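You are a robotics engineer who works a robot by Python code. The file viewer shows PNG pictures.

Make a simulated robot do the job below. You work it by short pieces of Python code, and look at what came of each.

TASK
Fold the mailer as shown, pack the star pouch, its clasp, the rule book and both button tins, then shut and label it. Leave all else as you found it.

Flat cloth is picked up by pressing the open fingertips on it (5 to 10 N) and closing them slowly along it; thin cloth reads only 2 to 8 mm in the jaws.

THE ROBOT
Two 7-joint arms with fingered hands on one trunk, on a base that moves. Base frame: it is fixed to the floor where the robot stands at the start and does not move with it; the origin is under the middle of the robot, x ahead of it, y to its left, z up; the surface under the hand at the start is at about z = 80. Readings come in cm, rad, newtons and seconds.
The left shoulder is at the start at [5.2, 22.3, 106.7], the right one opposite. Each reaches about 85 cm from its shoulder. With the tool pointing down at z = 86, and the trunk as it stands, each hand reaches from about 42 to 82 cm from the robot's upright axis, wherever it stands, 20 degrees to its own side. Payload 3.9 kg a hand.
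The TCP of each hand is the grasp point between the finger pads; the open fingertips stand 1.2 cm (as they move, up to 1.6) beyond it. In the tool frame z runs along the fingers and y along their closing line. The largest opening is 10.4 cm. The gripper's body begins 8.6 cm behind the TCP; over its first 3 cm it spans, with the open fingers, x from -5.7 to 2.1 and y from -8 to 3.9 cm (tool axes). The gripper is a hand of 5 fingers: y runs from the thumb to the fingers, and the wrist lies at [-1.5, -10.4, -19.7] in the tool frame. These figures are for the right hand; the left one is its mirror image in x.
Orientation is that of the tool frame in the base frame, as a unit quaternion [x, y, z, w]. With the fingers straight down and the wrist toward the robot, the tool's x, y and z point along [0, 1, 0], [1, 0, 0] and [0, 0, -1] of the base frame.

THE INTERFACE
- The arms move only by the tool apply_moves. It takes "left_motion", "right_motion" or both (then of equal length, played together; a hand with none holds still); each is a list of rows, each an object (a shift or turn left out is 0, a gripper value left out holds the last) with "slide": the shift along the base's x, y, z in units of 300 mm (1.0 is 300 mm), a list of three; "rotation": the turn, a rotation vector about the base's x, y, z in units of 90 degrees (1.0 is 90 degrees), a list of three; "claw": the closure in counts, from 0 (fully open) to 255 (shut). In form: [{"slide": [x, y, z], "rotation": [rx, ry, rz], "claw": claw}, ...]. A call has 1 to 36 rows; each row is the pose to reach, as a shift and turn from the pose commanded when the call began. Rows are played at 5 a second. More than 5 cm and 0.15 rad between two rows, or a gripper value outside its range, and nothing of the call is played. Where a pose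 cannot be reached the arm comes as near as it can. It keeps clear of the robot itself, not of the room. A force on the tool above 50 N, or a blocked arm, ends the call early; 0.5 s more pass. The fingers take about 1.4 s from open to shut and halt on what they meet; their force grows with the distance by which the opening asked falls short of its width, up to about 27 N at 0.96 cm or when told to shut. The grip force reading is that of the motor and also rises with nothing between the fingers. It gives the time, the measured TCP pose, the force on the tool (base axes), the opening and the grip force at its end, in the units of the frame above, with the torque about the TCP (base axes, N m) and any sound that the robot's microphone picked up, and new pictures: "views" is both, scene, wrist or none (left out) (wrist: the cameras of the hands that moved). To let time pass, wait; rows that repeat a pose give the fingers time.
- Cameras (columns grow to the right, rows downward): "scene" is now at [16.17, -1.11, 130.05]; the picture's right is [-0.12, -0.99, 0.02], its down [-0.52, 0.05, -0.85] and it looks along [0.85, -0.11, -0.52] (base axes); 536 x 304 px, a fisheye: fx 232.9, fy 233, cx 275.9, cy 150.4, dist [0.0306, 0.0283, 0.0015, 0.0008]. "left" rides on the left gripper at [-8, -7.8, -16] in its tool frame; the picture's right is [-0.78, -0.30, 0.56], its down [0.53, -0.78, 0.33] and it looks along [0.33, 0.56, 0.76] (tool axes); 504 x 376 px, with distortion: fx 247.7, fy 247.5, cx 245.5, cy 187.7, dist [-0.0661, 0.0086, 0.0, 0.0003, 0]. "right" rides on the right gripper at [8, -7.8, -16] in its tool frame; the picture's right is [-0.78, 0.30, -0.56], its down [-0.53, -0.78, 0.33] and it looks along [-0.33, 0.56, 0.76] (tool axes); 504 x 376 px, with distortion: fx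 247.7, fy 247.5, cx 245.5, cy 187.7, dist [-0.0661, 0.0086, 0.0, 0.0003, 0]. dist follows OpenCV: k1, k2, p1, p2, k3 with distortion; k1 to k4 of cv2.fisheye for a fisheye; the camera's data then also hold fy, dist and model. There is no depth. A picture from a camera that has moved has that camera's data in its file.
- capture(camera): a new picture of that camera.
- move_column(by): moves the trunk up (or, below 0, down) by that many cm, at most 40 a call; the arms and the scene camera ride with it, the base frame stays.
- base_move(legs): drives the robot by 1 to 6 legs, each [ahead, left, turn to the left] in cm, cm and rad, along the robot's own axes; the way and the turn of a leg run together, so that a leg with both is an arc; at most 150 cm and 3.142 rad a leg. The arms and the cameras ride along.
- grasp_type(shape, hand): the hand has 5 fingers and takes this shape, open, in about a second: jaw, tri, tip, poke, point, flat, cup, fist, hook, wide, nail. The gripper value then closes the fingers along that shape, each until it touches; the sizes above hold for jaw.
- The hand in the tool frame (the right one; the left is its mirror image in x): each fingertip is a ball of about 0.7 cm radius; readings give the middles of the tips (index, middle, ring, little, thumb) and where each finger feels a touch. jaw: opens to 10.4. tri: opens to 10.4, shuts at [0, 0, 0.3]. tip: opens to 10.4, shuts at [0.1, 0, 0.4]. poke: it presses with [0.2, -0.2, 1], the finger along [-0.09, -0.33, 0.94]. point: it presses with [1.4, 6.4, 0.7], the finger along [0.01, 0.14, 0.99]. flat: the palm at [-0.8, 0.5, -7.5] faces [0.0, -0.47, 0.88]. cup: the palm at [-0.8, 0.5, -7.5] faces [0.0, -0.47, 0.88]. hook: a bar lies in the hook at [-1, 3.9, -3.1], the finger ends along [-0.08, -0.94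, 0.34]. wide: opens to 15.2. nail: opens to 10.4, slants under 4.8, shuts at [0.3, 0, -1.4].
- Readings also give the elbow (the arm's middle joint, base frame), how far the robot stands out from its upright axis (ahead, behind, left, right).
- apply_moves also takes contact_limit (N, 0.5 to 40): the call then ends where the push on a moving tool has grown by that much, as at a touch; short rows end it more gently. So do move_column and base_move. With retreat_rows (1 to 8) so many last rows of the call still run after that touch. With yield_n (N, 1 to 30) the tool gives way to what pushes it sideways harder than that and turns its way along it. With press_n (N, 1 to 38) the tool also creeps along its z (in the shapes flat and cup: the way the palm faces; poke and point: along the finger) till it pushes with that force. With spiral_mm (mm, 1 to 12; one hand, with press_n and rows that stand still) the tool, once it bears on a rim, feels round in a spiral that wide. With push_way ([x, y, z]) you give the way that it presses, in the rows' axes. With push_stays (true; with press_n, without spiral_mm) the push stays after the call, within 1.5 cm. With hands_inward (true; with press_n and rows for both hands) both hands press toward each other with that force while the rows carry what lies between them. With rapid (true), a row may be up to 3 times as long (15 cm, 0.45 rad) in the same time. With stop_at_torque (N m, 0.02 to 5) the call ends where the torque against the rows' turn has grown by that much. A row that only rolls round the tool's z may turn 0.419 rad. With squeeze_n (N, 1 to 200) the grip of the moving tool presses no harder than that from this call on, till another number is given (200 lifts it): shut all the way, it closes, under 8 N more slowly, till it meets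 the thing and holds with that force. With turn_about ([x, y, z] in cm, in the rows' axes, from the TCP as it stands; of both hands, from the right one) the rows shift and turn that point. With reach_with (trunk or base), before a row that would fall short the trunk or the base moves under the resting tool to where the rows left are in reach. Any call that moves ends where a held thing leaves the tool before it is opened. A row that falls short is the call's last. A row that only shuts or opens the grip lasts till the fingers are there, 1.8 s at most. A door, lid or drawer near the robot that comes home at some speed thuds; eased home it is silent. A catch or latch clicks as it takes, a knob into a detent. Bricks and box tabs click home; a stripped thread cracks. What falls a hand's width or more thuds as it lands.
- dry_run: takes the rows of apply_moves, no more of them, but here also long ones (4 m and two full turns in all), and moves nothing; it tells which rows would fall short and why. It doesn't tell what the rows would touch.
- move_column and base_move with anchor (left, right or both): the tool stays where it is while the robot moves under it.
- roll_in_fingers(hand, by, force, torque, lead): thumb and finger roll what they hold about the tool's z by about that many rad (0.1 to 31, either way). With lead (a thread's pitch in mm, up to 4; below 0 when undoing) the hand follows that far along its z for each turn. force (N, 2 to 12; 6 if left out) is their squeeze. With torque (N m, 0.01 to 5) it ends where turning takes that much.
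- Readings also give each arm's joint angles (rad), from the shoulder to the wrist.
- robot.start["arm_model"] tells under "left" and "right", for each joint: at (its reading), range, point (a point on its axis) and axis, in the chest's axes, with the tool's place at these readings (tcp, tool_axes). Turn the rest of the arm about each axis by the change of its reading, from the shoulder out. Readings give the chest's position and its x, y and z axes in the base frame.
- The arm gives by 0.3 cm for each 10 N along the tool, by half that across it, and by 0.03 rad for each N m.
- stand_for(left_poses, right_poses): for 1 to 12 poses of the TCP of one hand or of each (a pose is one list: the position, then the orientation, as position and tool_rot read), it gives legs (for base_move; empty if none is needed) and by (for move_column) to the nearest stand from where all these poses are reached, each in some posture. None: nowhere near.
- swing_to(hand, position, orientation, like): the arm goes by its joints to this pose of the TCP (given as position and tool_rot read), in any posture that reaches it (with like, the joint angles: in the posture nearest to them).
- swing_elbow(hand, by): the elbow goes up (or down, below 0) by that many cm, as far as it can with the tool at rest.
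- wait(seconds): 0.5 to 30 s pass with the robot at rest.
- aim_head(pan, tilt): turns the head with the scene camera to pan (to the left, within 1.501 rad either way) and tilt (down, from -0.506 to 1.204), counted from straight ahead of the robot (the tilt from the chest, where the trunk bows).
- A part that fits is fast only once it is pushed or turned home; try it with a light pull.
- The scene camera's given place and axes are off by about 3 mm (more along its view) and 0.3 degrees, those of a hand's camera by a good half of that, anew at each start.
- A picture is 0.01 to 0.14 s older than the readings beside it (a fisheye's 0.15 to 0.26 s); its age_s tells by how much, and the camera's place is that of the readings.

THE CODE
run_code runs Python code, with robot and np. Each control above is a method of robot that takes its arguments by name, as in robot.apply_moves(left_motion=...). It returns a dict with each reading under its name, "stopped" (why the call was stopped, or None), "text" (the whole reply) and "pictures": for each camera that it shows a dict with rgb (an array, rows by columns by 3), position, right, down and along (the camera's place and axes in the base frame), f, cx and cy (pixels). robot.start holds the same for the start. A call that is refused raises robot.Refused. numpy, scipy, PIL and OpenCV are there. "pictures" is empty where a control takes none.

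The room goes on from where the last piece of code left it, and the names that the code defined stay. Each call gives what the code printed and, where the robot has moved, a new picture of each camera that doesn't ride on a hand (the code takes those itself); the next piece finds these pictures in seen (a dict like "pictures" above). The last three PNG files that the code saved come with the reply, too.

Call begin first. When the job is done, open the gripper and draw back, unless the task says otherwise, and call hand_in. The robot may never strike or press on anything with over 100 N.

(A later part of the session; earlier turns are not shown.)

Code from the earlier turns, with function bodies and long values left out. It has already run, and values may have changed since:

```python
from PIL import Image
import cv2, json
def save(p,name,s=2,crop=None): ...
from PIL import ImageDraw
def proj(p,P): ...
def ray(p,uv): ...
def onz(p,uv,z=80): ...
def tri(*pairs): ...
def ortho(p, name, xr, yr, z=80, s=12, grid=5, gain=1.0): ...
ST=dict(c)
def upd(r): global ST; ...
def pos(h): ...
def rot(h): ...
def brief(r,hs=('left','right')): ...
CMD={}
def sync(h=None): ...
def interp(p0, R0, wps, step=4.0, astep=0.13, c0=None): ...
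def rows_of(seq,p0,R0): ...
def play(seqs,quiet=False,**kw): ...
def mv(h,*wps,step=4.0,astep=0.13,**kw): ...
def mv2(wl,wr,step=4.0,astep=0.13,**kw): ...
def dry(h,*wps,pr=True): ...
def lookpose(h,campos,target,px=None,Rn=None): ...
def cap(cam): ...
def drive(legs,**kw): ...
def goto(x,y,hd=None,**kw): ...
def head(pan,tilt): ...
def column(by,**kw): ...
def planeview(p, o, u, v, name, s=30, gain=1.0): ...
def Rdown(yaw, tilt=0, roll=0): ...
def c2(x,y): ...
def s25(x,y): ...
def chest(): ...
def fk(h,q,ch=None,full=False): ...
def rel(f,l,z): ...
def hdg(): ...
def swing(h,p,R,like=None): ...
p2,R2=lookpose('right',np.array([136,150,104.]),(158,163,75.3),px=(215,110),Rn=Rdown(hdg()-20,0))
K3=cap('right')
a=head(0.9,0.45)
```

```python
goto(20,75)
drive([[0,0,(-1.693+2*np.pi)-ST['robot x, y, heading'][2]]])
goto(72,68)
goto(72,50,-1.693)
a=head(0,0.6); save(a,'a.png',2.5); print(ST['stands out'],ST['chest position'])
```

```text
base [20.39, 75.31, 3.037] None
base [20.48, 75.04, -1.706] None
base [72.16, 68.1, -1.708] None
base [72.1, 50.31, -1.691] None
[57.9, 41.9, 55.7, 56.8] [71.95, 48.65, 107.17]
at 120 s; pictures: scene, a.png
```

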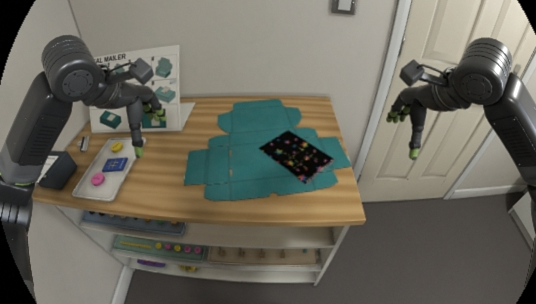

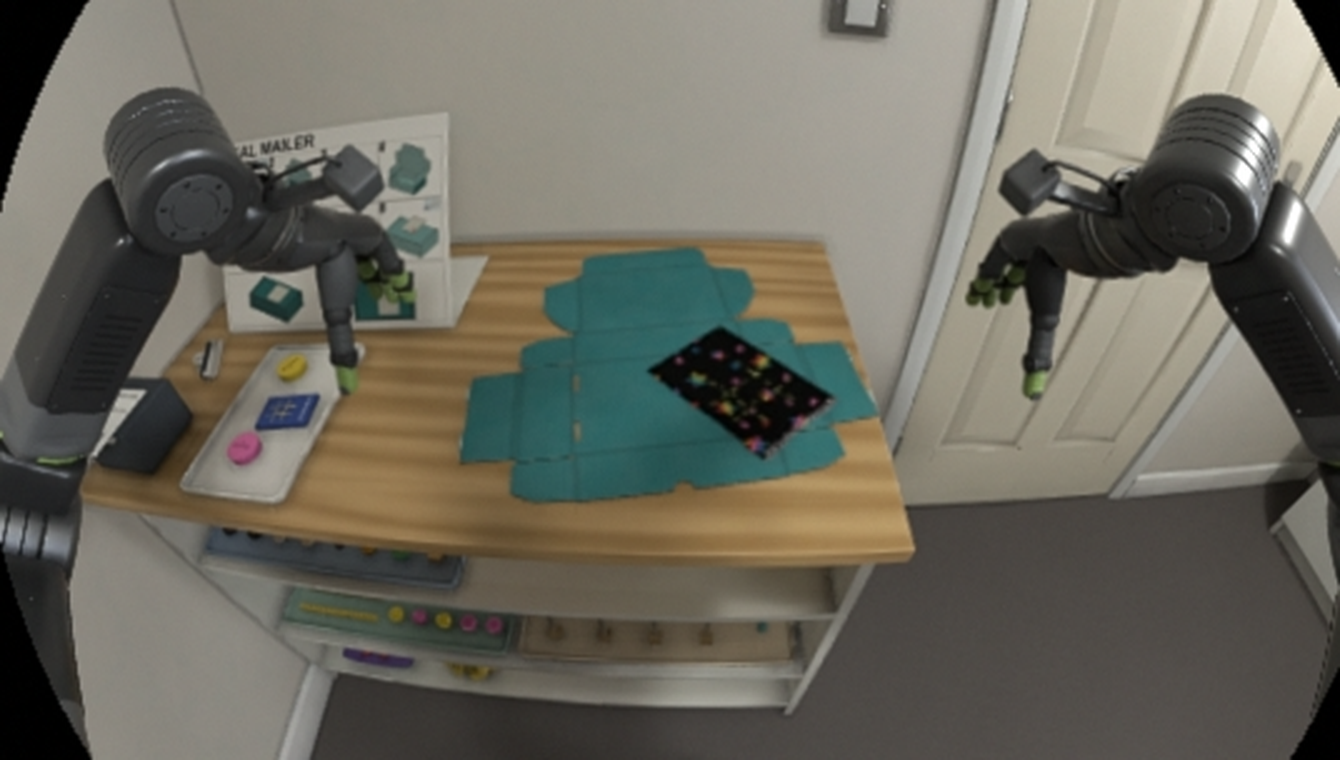

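```python
def shape(h,s):
    r=upd(robot.grasp_type(shape=s,hand=h)); print(h,s,r[h+'_fingertips'],r[h+'_finger_gap'],r[h+'_position'],r['stopped']); return r
def claw(h,c,n=1,**kw): return mv(h,(None,None,c,n),**kw)
head(0,0.35)
mv2([(rel(52,24,101),Rdown(hdg()))],[(rel(50,-12,106),Rdown(hdg()+90))],quiet=True)
ims=[]
def snap(h='right'):
    robot.wait(seconds=0.5)
    a=cap('scene'); u=proj(a,pos(h)+[0,0,6]); im=Image.fromarray(a['rgb']).crop((int(u[0])-70,int(u[1])-70,int(u[0])+70,int(u[1])+70)).resize((420,420),Image.LANCZOS)
    b=Image.fromarray(cap(h)['rgb']).resize((563,420)); return np.hstack([np.array(im),np.array(b)])
ims.append(snap())
shape('right','poke'); ims.append(snap())
shape('right','nail'); ims.append(snap())
Image.fromarray(np.vstack(ims)).save('a.png'); ims=[]
for c in (140,200,255):
    r=claw('right',c,quiet=True); print(c,r['right_fingertips'],r['right_finger_gap']); ims.append(snap())
Image.fromarray(np.vstack(ims)).save('b.png'); ims=[]
for s in ('flat','point','hook'):
    shape('right',s); ims.append(snap())
Image.fromarray(np.vstack(ims)).save('c.png')
```

```text
right poke [[0.24, 0.35, 0.41], [-0.95, -0.34, -4.51], [-2.45, -0.78, -4.99], [-3.94, -0.89, -5.71], [1.03, 0.1, -3.89]] 0.03 [54.15, 1.95, 106.03] None
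right nail [[0.03, 5.57, 0.35], [-0.95, -0.38, -4.65], [-2.51, -0.76, -5.65], [-3.75, -0.84, -6.13], [0.06, -5.69, 0.15]] 9.75 [54.16, 1.95, 106.03] None
140 [[0.13, 2.95, -1.36], [-0.95, -0.38, -4.65], [-2.51, -0.76, -5.65], [-3.58, -0.8, -6.16], [0.16, -3.02, -1.36]] 4.41
200 [[0.21, 1.8, -1.34], [-0.95, -0.38, -4.65], [-2.48, -0.66, -5.49], [-3.58, -0.8, -6.16], [0.19, -1.77, -1.42]] 2.17
255 [[0.34, 0.56, -1.22], [-0.95, -0.38, -4.65], [-2.48, -0.66, -5.49], [-3.73, -0.74, -6.23], [0.25, -0.79, -1.39]] 0.0
right flat [[0.94, 9.31, -2.18], [-1.16, 10.32, -1.58], [-3.17, 8.82, -1.55], [-5.49, 6.42, -2.77], [4.46, 5.47, -4.65]] 9.59 [54.17, 1.95, 106.03] None
right point [[1.37, 6.41, -0.13], [-1.06, -0.81, -5.34], [-2.55, -1.02, -5.98], [-3.73, -1.06, -6.21], [1.79, 3.41, -2.7]] 0.02 [54.15, 1.95, 106.03] None
right hook [[0.84, 3.4, -1.62], [-0.92, 3.85, -0.96], [-2.83, 3.35, -1.51], [-4.76, 2.54, -2.68], [5.0, 4.87, -4.18]] 3.97 [54.16, 1.95, 106.03] None
at 141 s; pictures: scene, a.png, b.png, c.png
```

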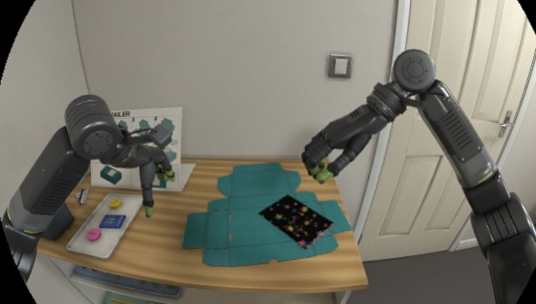

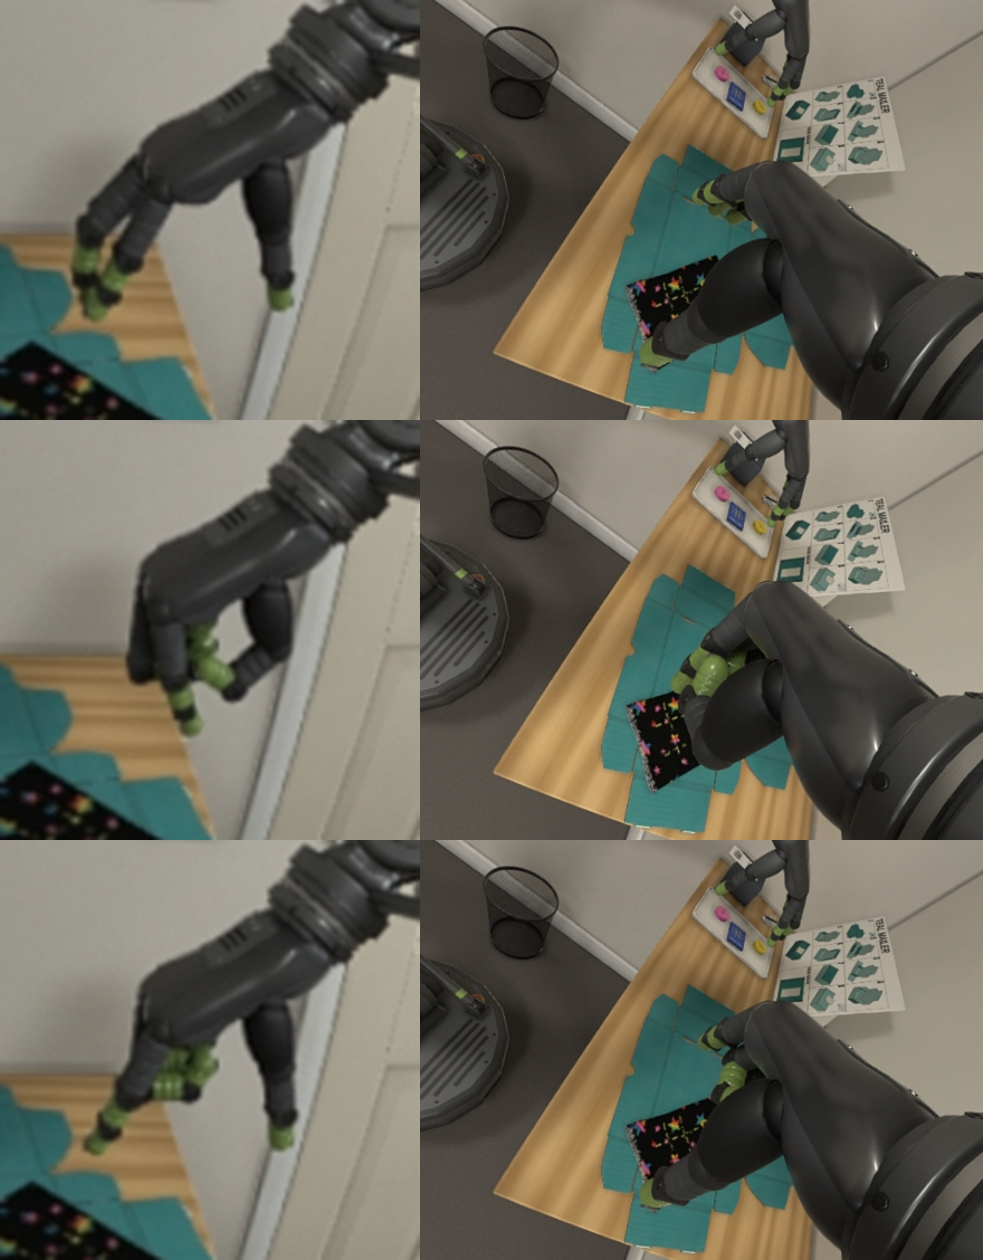

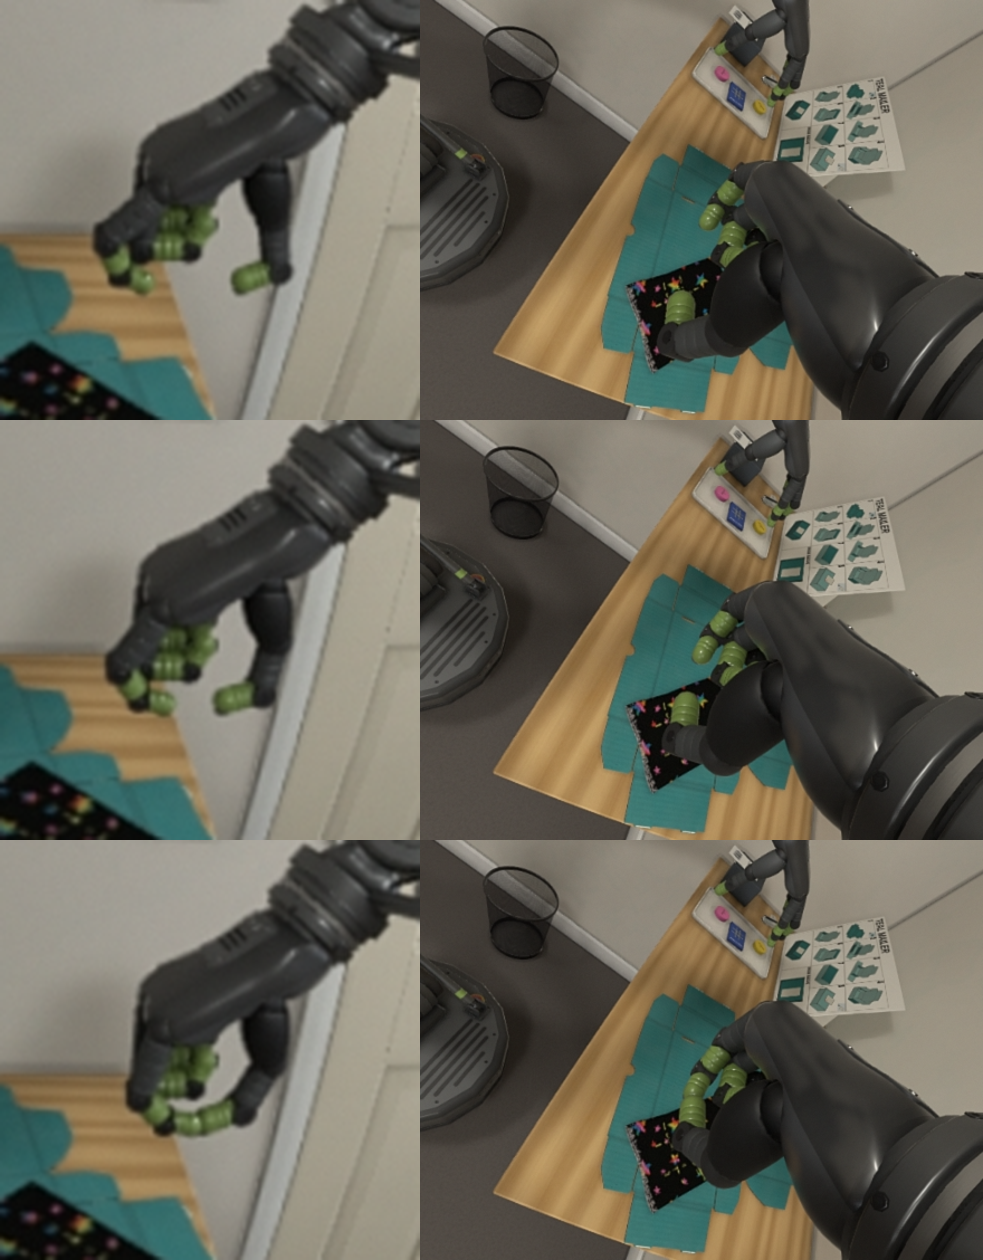

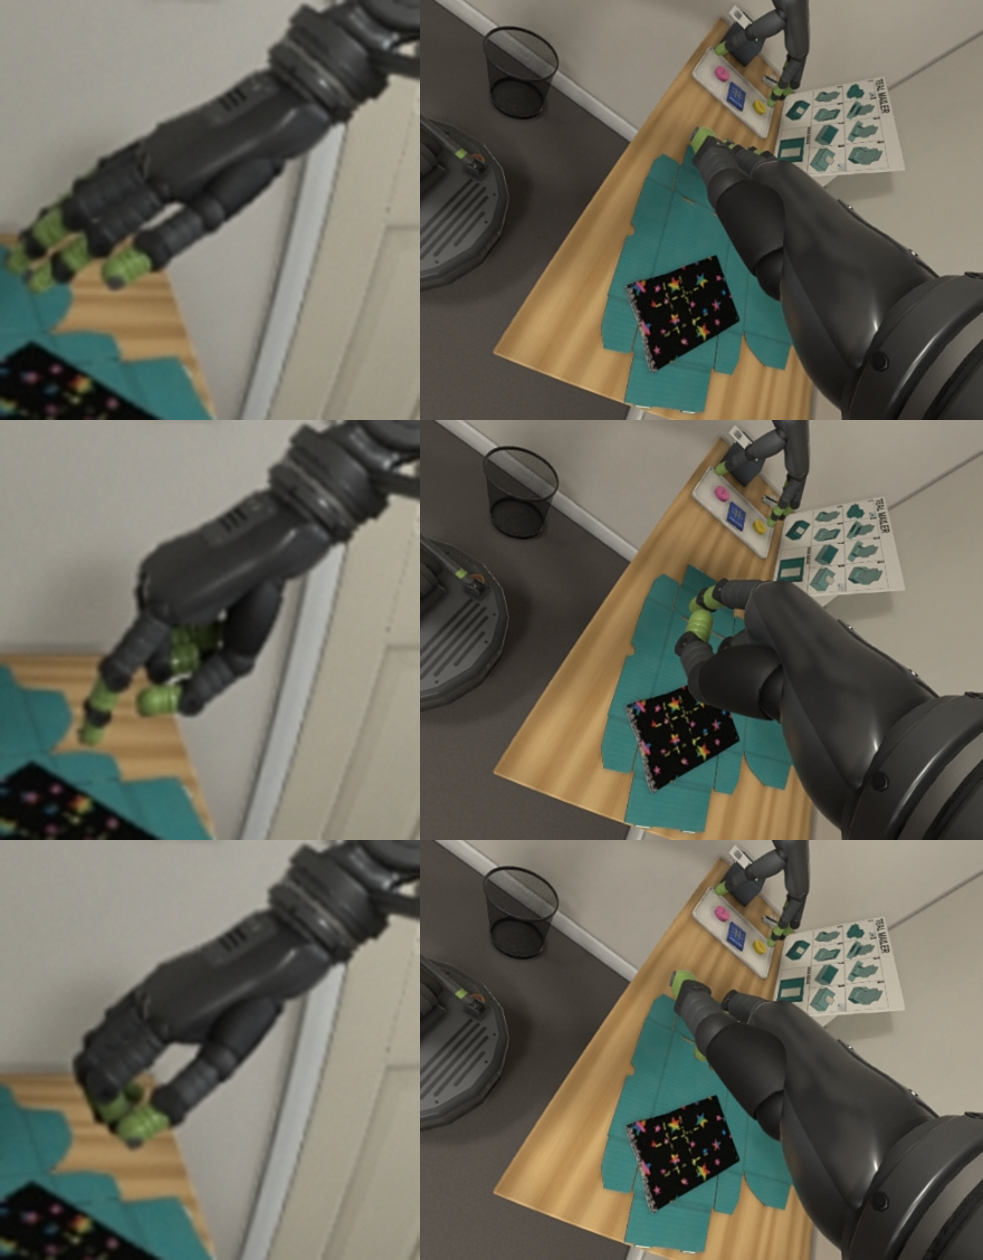

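```python
shape('right','jaw')
mv('right',(rel(50,-28,101),Rdown(hdg())),quiet=True)
goto(70,44)
head(0,0.65)
Rp=Rdown(-142.7)
pc=np.array([58.2,-14.1,80])
p=pc+[0,0,6]-Rp.apply([0.8,0,0])
d=dry('left',(p+[0,0,8],Rp),(p,Rp),((98,-14,95),Rdown(-187)),((98,-14,82),Rdown(-187)))
mv('left',(p+[0,0,8],Rp,70),(p,Rp))
a=cap('left'); save(a,'a.png',2); print(ST['left_fingertips'],ST['left_elbow'])
```

```text
right jaw [[0.58, 5.56, 0.3], [-1.15, 5.62, 0.31], [-2.6, 5.71, -0.01], [-4.45, 5.44, -1.81], [0.48, -5.29, 0.39]] 9.33 [54.15, 1.95, 106.02] None
base [69.73, 43.42, -1.694] None
left 12 rows: every row is in reach
left fingertips at the last pose, as now bent (base frame): [[92.2, -12.8, 81.8], [91.9, -14.4, 81.7], [91.6, -16.1, 82.1], [91.8, -17.6, 84.0], [103.8, -14.8, 81.8]]
t=152.0 stopped=None
 l p=[57.67, -13.61, 85.92] q=[0.897, -0.441, -0.001, 0.002] F=[-0.2, -0.1, -0.4] T=[-0.02, 0.0, 0.01] gap=7.71 gf=0.1
  # left joints allow a turn about the tool's z of: [1.222, -2.094]
[[-0.58, 4.36, 0.28], [1.05, 4.49, 0.4], [2.68, 4.5, -0.03], [4.33, 4.69, -1.37], [0.05, -4.62, 0.35]] [93.16, 4.69, 96.93]
at 152 s; pictures: scene, a.png
```

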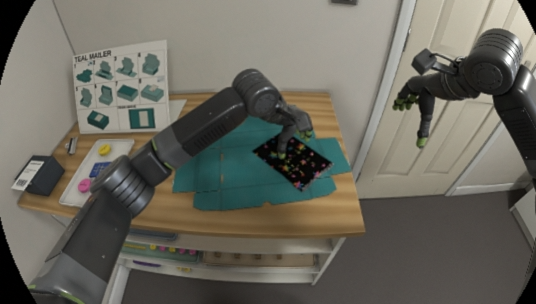

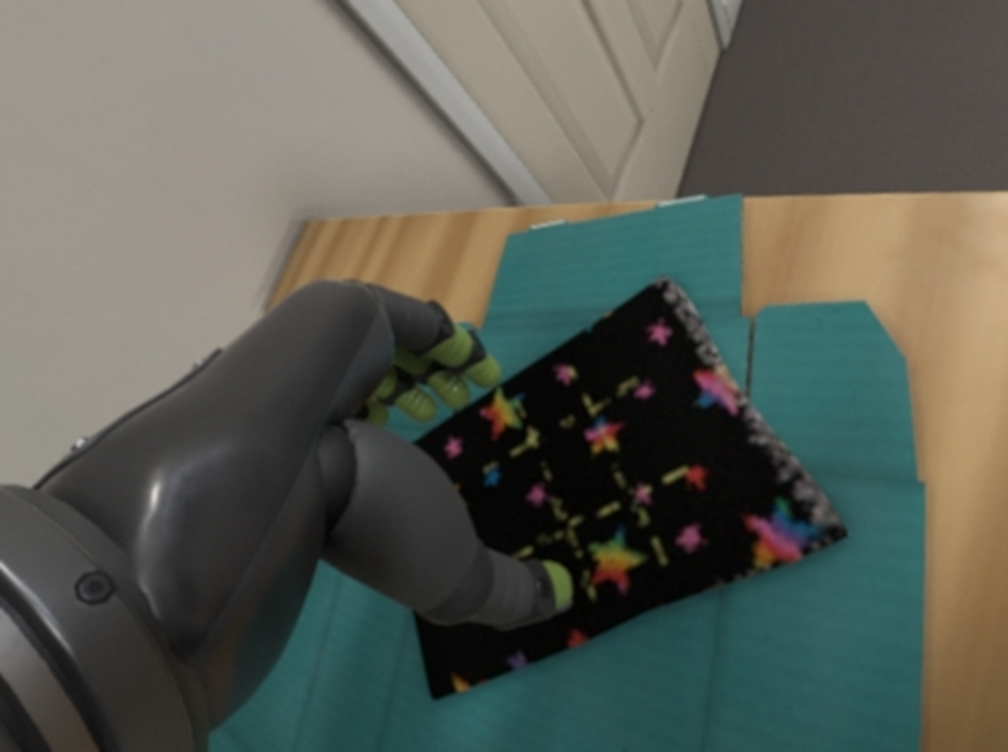

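```python
p0=CMD['left'][0]
mv('left',([p0[0],p0[1],83.2],None),quiet=True)
r=mv('left',([p0[0],p0[1],81.0],None),step=0.3,contact_limit=3)
r=mv('left',(None,None,None,4),press_n=6)
r=mv('left',*[(None,None,c) for c in list(range(80,255,10))+[255,255,255]],press_n=6)
print(ST['left_fingertips'])
a=cap('left'); save(a,'a.png',2)
```

```text
t=156.9 stopped=stopped in row 8 (left hand): the force on the tool changed by as much as was asked; the commanded pose now lies on the row's line, as far along as the tool got
 l p=[57.72, -13.58, 81.51] q=[0.897, -0.442, -0.002, 0.003] F=[0.2, -0.3, 1.6] T=[-0.03, 0.02, -0.01] gap=7.71 gf=0.2
  # left joints allow a turn about the tool's z of: [1.222, -2.094]
  # stopped in row 8 (left hand): the force on the tool changed by as much as was asked; the commanded pose now lies on the row's line, as far along as the tool got
t=158.0 stopped=None
 l p=[57.7, -13.59, 81.48] q=[0.897, -0.442, -0.002, 0.002] F=[-0.8, 0.1, 6.7] T=[-0.04, 0.02, 0.01] gap=7.71 gf=0.0
  # left_mean force: [-0.21, 0.01, 4.3]
  # right_mean force: [-0.07, -0.1, 0.0]
  # left joints allow a turn about the tool's z of: [1.222, -2.094]
t=166.6 stopped=None
 l p=[57.67, -13.61, 81.5] q=[0.897, -0.442, -0.003, 0.003] F=[1.4, 1.7, 7.0] T=[-0.01, 0.05, -0.04] gap=0.78 gf=26.4
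  # left_mean force: [-0.24, -0.17, 5.9]
  # right_mean force: [0.09, -0.02, -0.09]
  # left joints allow a turn about the tool's z of: [1.222, -2.094]
[[-0.56, 1.43, 0.33], [1.06, 0.97, 0.26], [2.68, 0.8, -0.03], [4.24, 0.9, -1.17], [-0.2, -0.11, 0.02]]
at 167 s; pictures: scene, a.png
```

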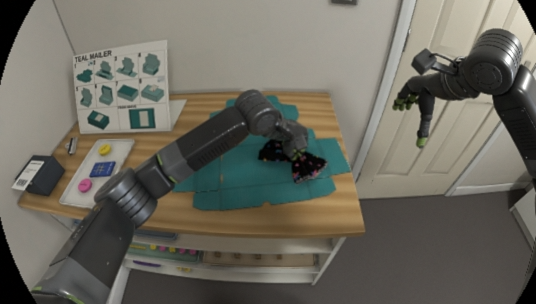

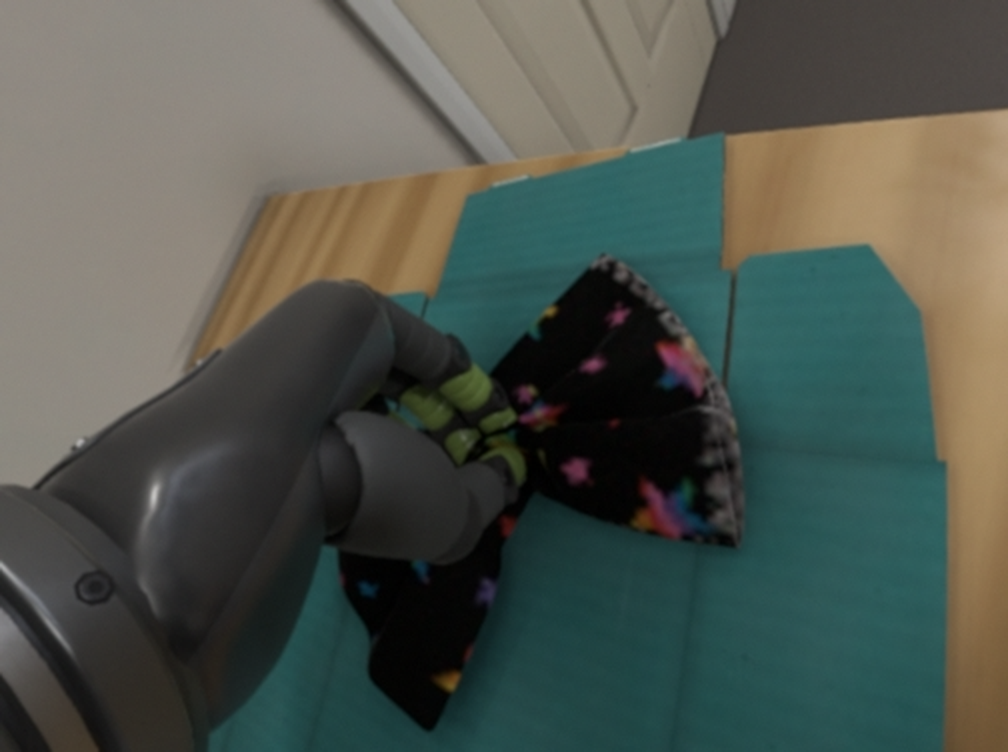

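```python
p0=CMD['left'][0]
r=mv('left',([p0[0],p0[1],85],None),step=0.8)
r=mv('left',([p0[0],p0[1],96],None),step=2)
a=cap('left'); save(a,'a.png',2); a=cap('right'); save(a,'b.png',2)
```

```text
t=170.5 stopped=None
 l p=[57.74, -13.68, 84.69] q=[0.897, -0.443, 0.0, 0.001] F=[0.6, -0.7, -1.1] T=[-0.03, -0.01, -0.01] gap=0.58 gf=27.0
  # left joints allow a turn about the tool's z of: [1.222, -2.094]
t=172.2 stopped=None
 l p=[57.77, -13.44, 95.69] q=[0.897, -0.443, 0.0, 0.001] F=[0.4, -0.2, -0.1] T=[0.04, 0.0, -0.01] gap=0.58 gf=27.7
  # left joints allow a turn about the tool's z of: [1.222, -2.094]
at 173 s; pictures: scene, a.png, b.png
```

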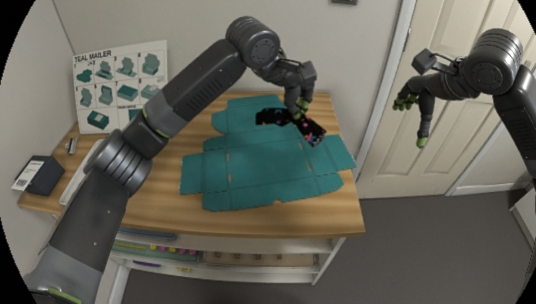

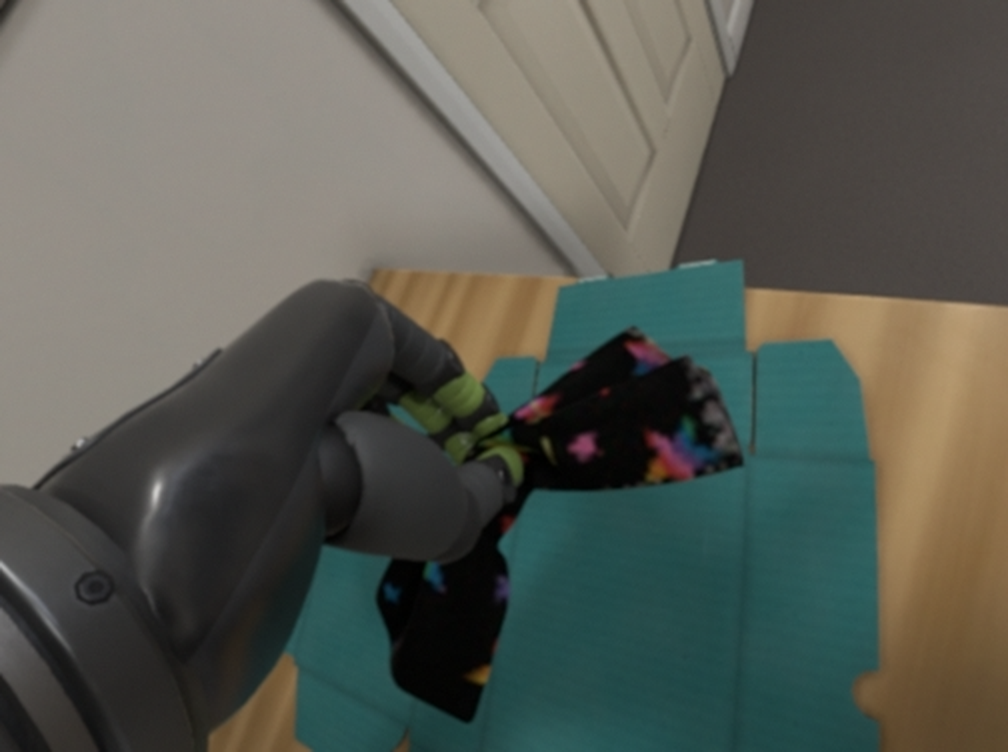

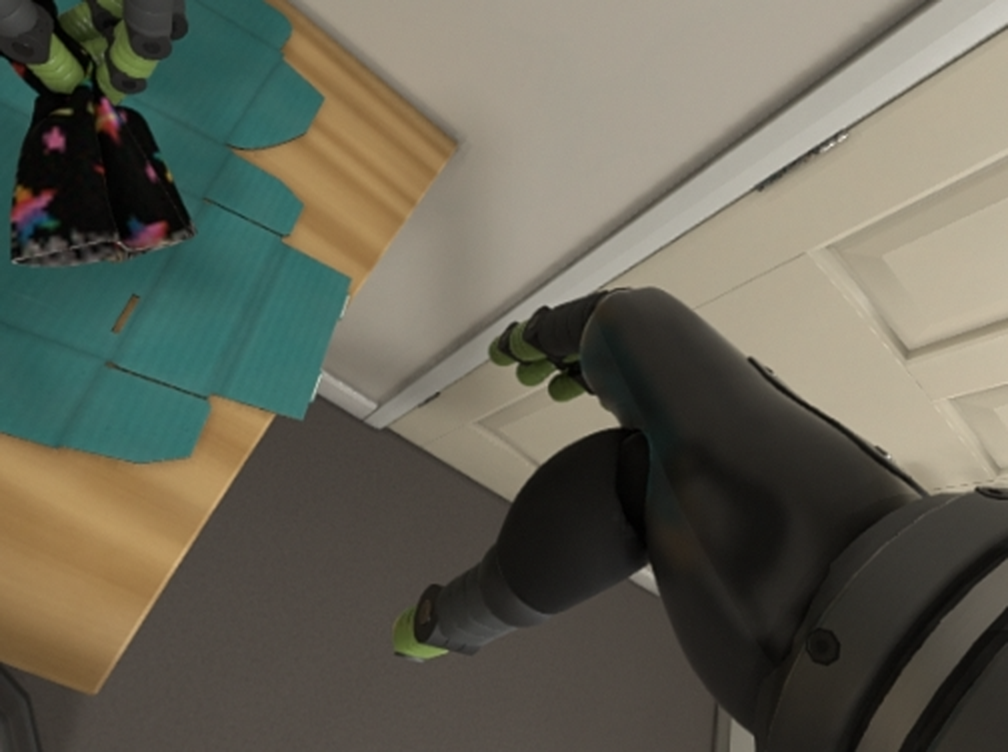

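```python
r=mv('left',((100,-14,94),Rdown(-187)),step=3)
r=mv('left',((100,-14,84),None),step=2); print(ST['left_elbow'])
r=mv('left',((100,-14,80.8),None),step=0.3,contact_limit=2.5)
a=cap('left'); save(a,'a.png',2)
```

```text
t=178.2 stopped=None
 l p=[100.09, -14.08, 93.44] q=[-0.661, 0.75, 0.001, 0.0] F=[0.3, -0.6, 0.1] T=[-0.04, 0.02, 0.0] gap=0.6 gf=27.0
  # left joints allow a turn about the tool's z of: [0.524, -4.363]
t=180.5 stopped=None
 l p=[99.99, -13.96, 83.69] q=[-0.66, 0.751, -0.002, 0.001] F=[-0.1, 0.1, 0.2] T=[-0.03, 0.0, 0.01] gap=0.6 gf=27.1
  # left joints allow a turn about the tool's z of: [1.571, -4.189]
[113.61, 13.0, 98.07]
t=183.1 stopped=stopped in row 10 (left hand): the force on the tool changed by as much as was asked; the commanded pose now lies on the row's line, as far along as the tool got
 l p=[99.9, -13.92, 81.26] q=[-0.66, 0.751, -0.002, 0.002] F=[0.5, -0.3, 1.8] T=[0.0, 0.01, -0.01] gap=0.6 gf=27.3
  # left joints allow a turn about the tool's z of: [1.571, -4.189]
  # stopped in row 10 (left hand): the force on the tool changed by as much as was asked; the commanded pose now lies on the row's line, as far along as the tool got
at 183 s; pictures: scene, a.png
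```

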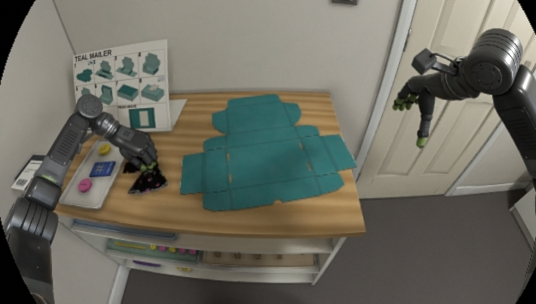

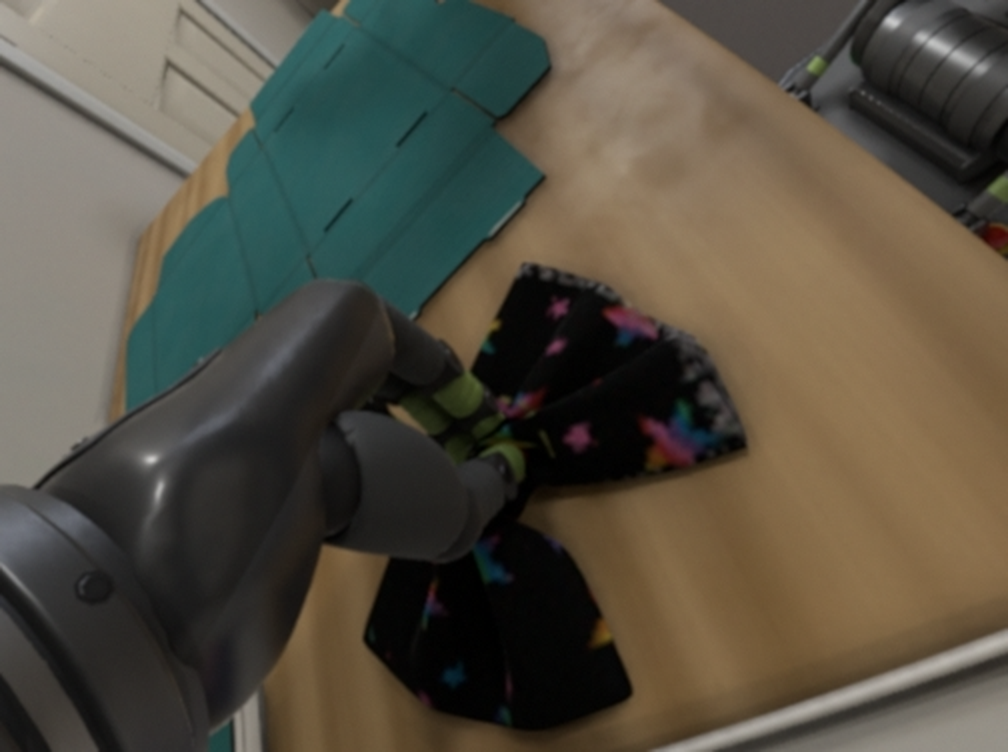

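```python
r=mv('left',*[(None,None,c) for c in list(range(240,60,-20))],quiet=True)
r=mv('left',((100,-14,86),None),step=1,quiet=True)
r=mv('left',((100,-14,95),None),quiet=True)
p2,R2=lookpose('left',np.array([70,-12,122.]),(66,-20,80),px=(320,170),Rn=Rdown(-110)); print(p2)
mv('left',(p2,R2)); M1=cap('left'); save(M1,'a.png',2)
def frame(o,th):
    a=np.radians(th); return np.array(o,float),np.array([[np.cos(a),-np.sin(a),0],[np.sin(a),np.cos(a),0],[0,0,1]])
def fortho(p,name,F,xr,yr,z=0.3,s=18,grid=5,gain=1.3):
    o,A=F
    xs=xr[0]+(np.arange(int((xr[1]-xr[0])*s))+.5)/s; ys=yr[1]-(np.arange(int((yr[1]-yr[0])*s))+.5)/s
    X,Y=np.meshgrid(xs,ys); U=proj(p,o+np.stack([X,Y,np.full_like(X,z)],-1)@A.T).astype(np.float32)
    im=cv2.remap(p['rgb'],U[...,0],U[...,1],cv2.INTER_CUBIC)
    im=np.clip(im.astype(float)*gain,0,255).astype(np.uint8)
    I=Image.fromarray(im); D=ImageDraw.Draw(I)
    if grid:
        for y in np.arange(np.ceil(yr[0]/grid)*grid,yr[1],grid):
            D.text((2,(yr[1]-y)*s-5),'%g'%y,fill=(255,255,0))
            for x in np.arange(np.ceil(xr[0]/grid)*grid,xr[1],grid):
                u=(x-xr[0])*s; v=(yr[1]-y)*s
                D.line([u-3,v,u+3,v],fill=(255,0,0)); D.line([u,v-3,u,v+3],fill=(255,0,0))
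        for x in np.arange(np.ceil(xr[0]/grid)*grid,xr[1],grid): D.text(((x-xr[0])*s-6,2),'%g'%x,fill=(255,255,0))
    if name: I.save(name)
    return np.array(I)
FC=frame((44.26,10.03,80),173.0)
fortho(M1,'b.png',FC,(-68,5),(-3,62),s=16);
```

```text
[ 75.32 -16.59 103.8 ]
t=194.6 stopped=None
 l p=[75.39, -16.66, 103.72] q=[0.97, -0.181, -0.006, -0.162] F=[0.0, 0.2, 0.2] T=[-0.02, -0.01, 0.0] gap=7.06 gf=0.0
  # left joints allow a turn about the tool's z of: [1.222, -1.571]
at 195 s; pictures: scene, a.png, b.png
```

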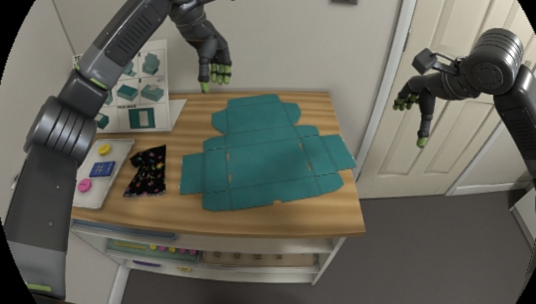

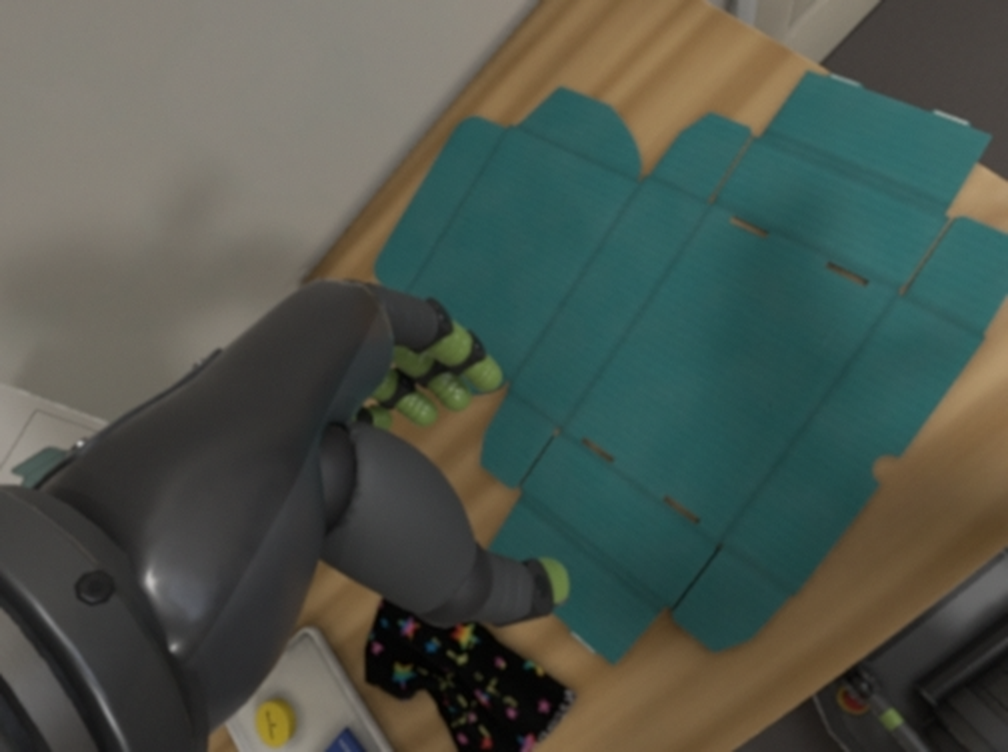

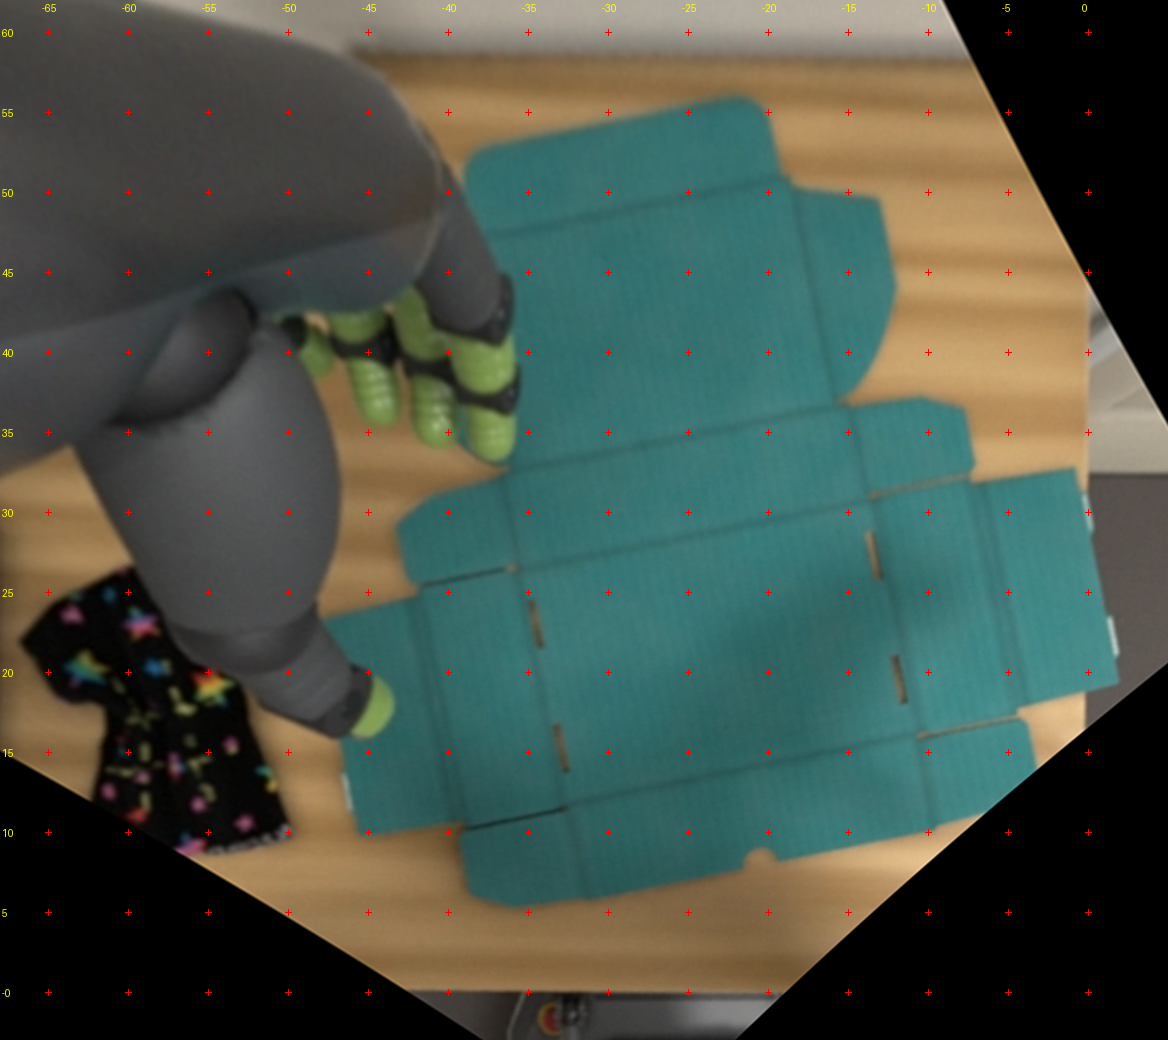

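```python
def W(F,p): return F[0]+np.asarray(p,float)@F[1].T
def Linv(F,P): return (np.asarray(P,float)-F[0])@F[1]
def boxframe(cx,cy,ang): return frame(W(FC,(cx,cy,0)),173.0+ang)
BX=[-23.15,21.3,11.3]; FB=boxframe(*BX)
mv('left',(W(FC,(-55,10,20)),Rdown(-97),0),quiet=True)
p2,R2=lookpose('right',W(FC,(-22,22,42)),W(FC,(-24,29,0)),px=(180,170),Rn=Rdown(-84))
mv('right',(p2,R2)); M2=cap('right')
fortho(M1,'a.png',FB,(-26,26),(-16,36),s=24,grid=2)
fortho(M2,'b.png',FB,(-26,26),(-16,36),s=24,grid=2);
```

```text
t=200.4 stopped=None
 r p=[57.41, -16.54, 103.5] q=[0.98, 0.06, 0.035, -0.188] F=[0.3, -0.4, -0.6] T=[-0.03, 0.0, -0.01] gap=9.59 gf=0.1
  # right joints allow a turn about the tool's z of: [1.047, -0.873]
at 200 s; pictures: scene, a.png, b.png
```

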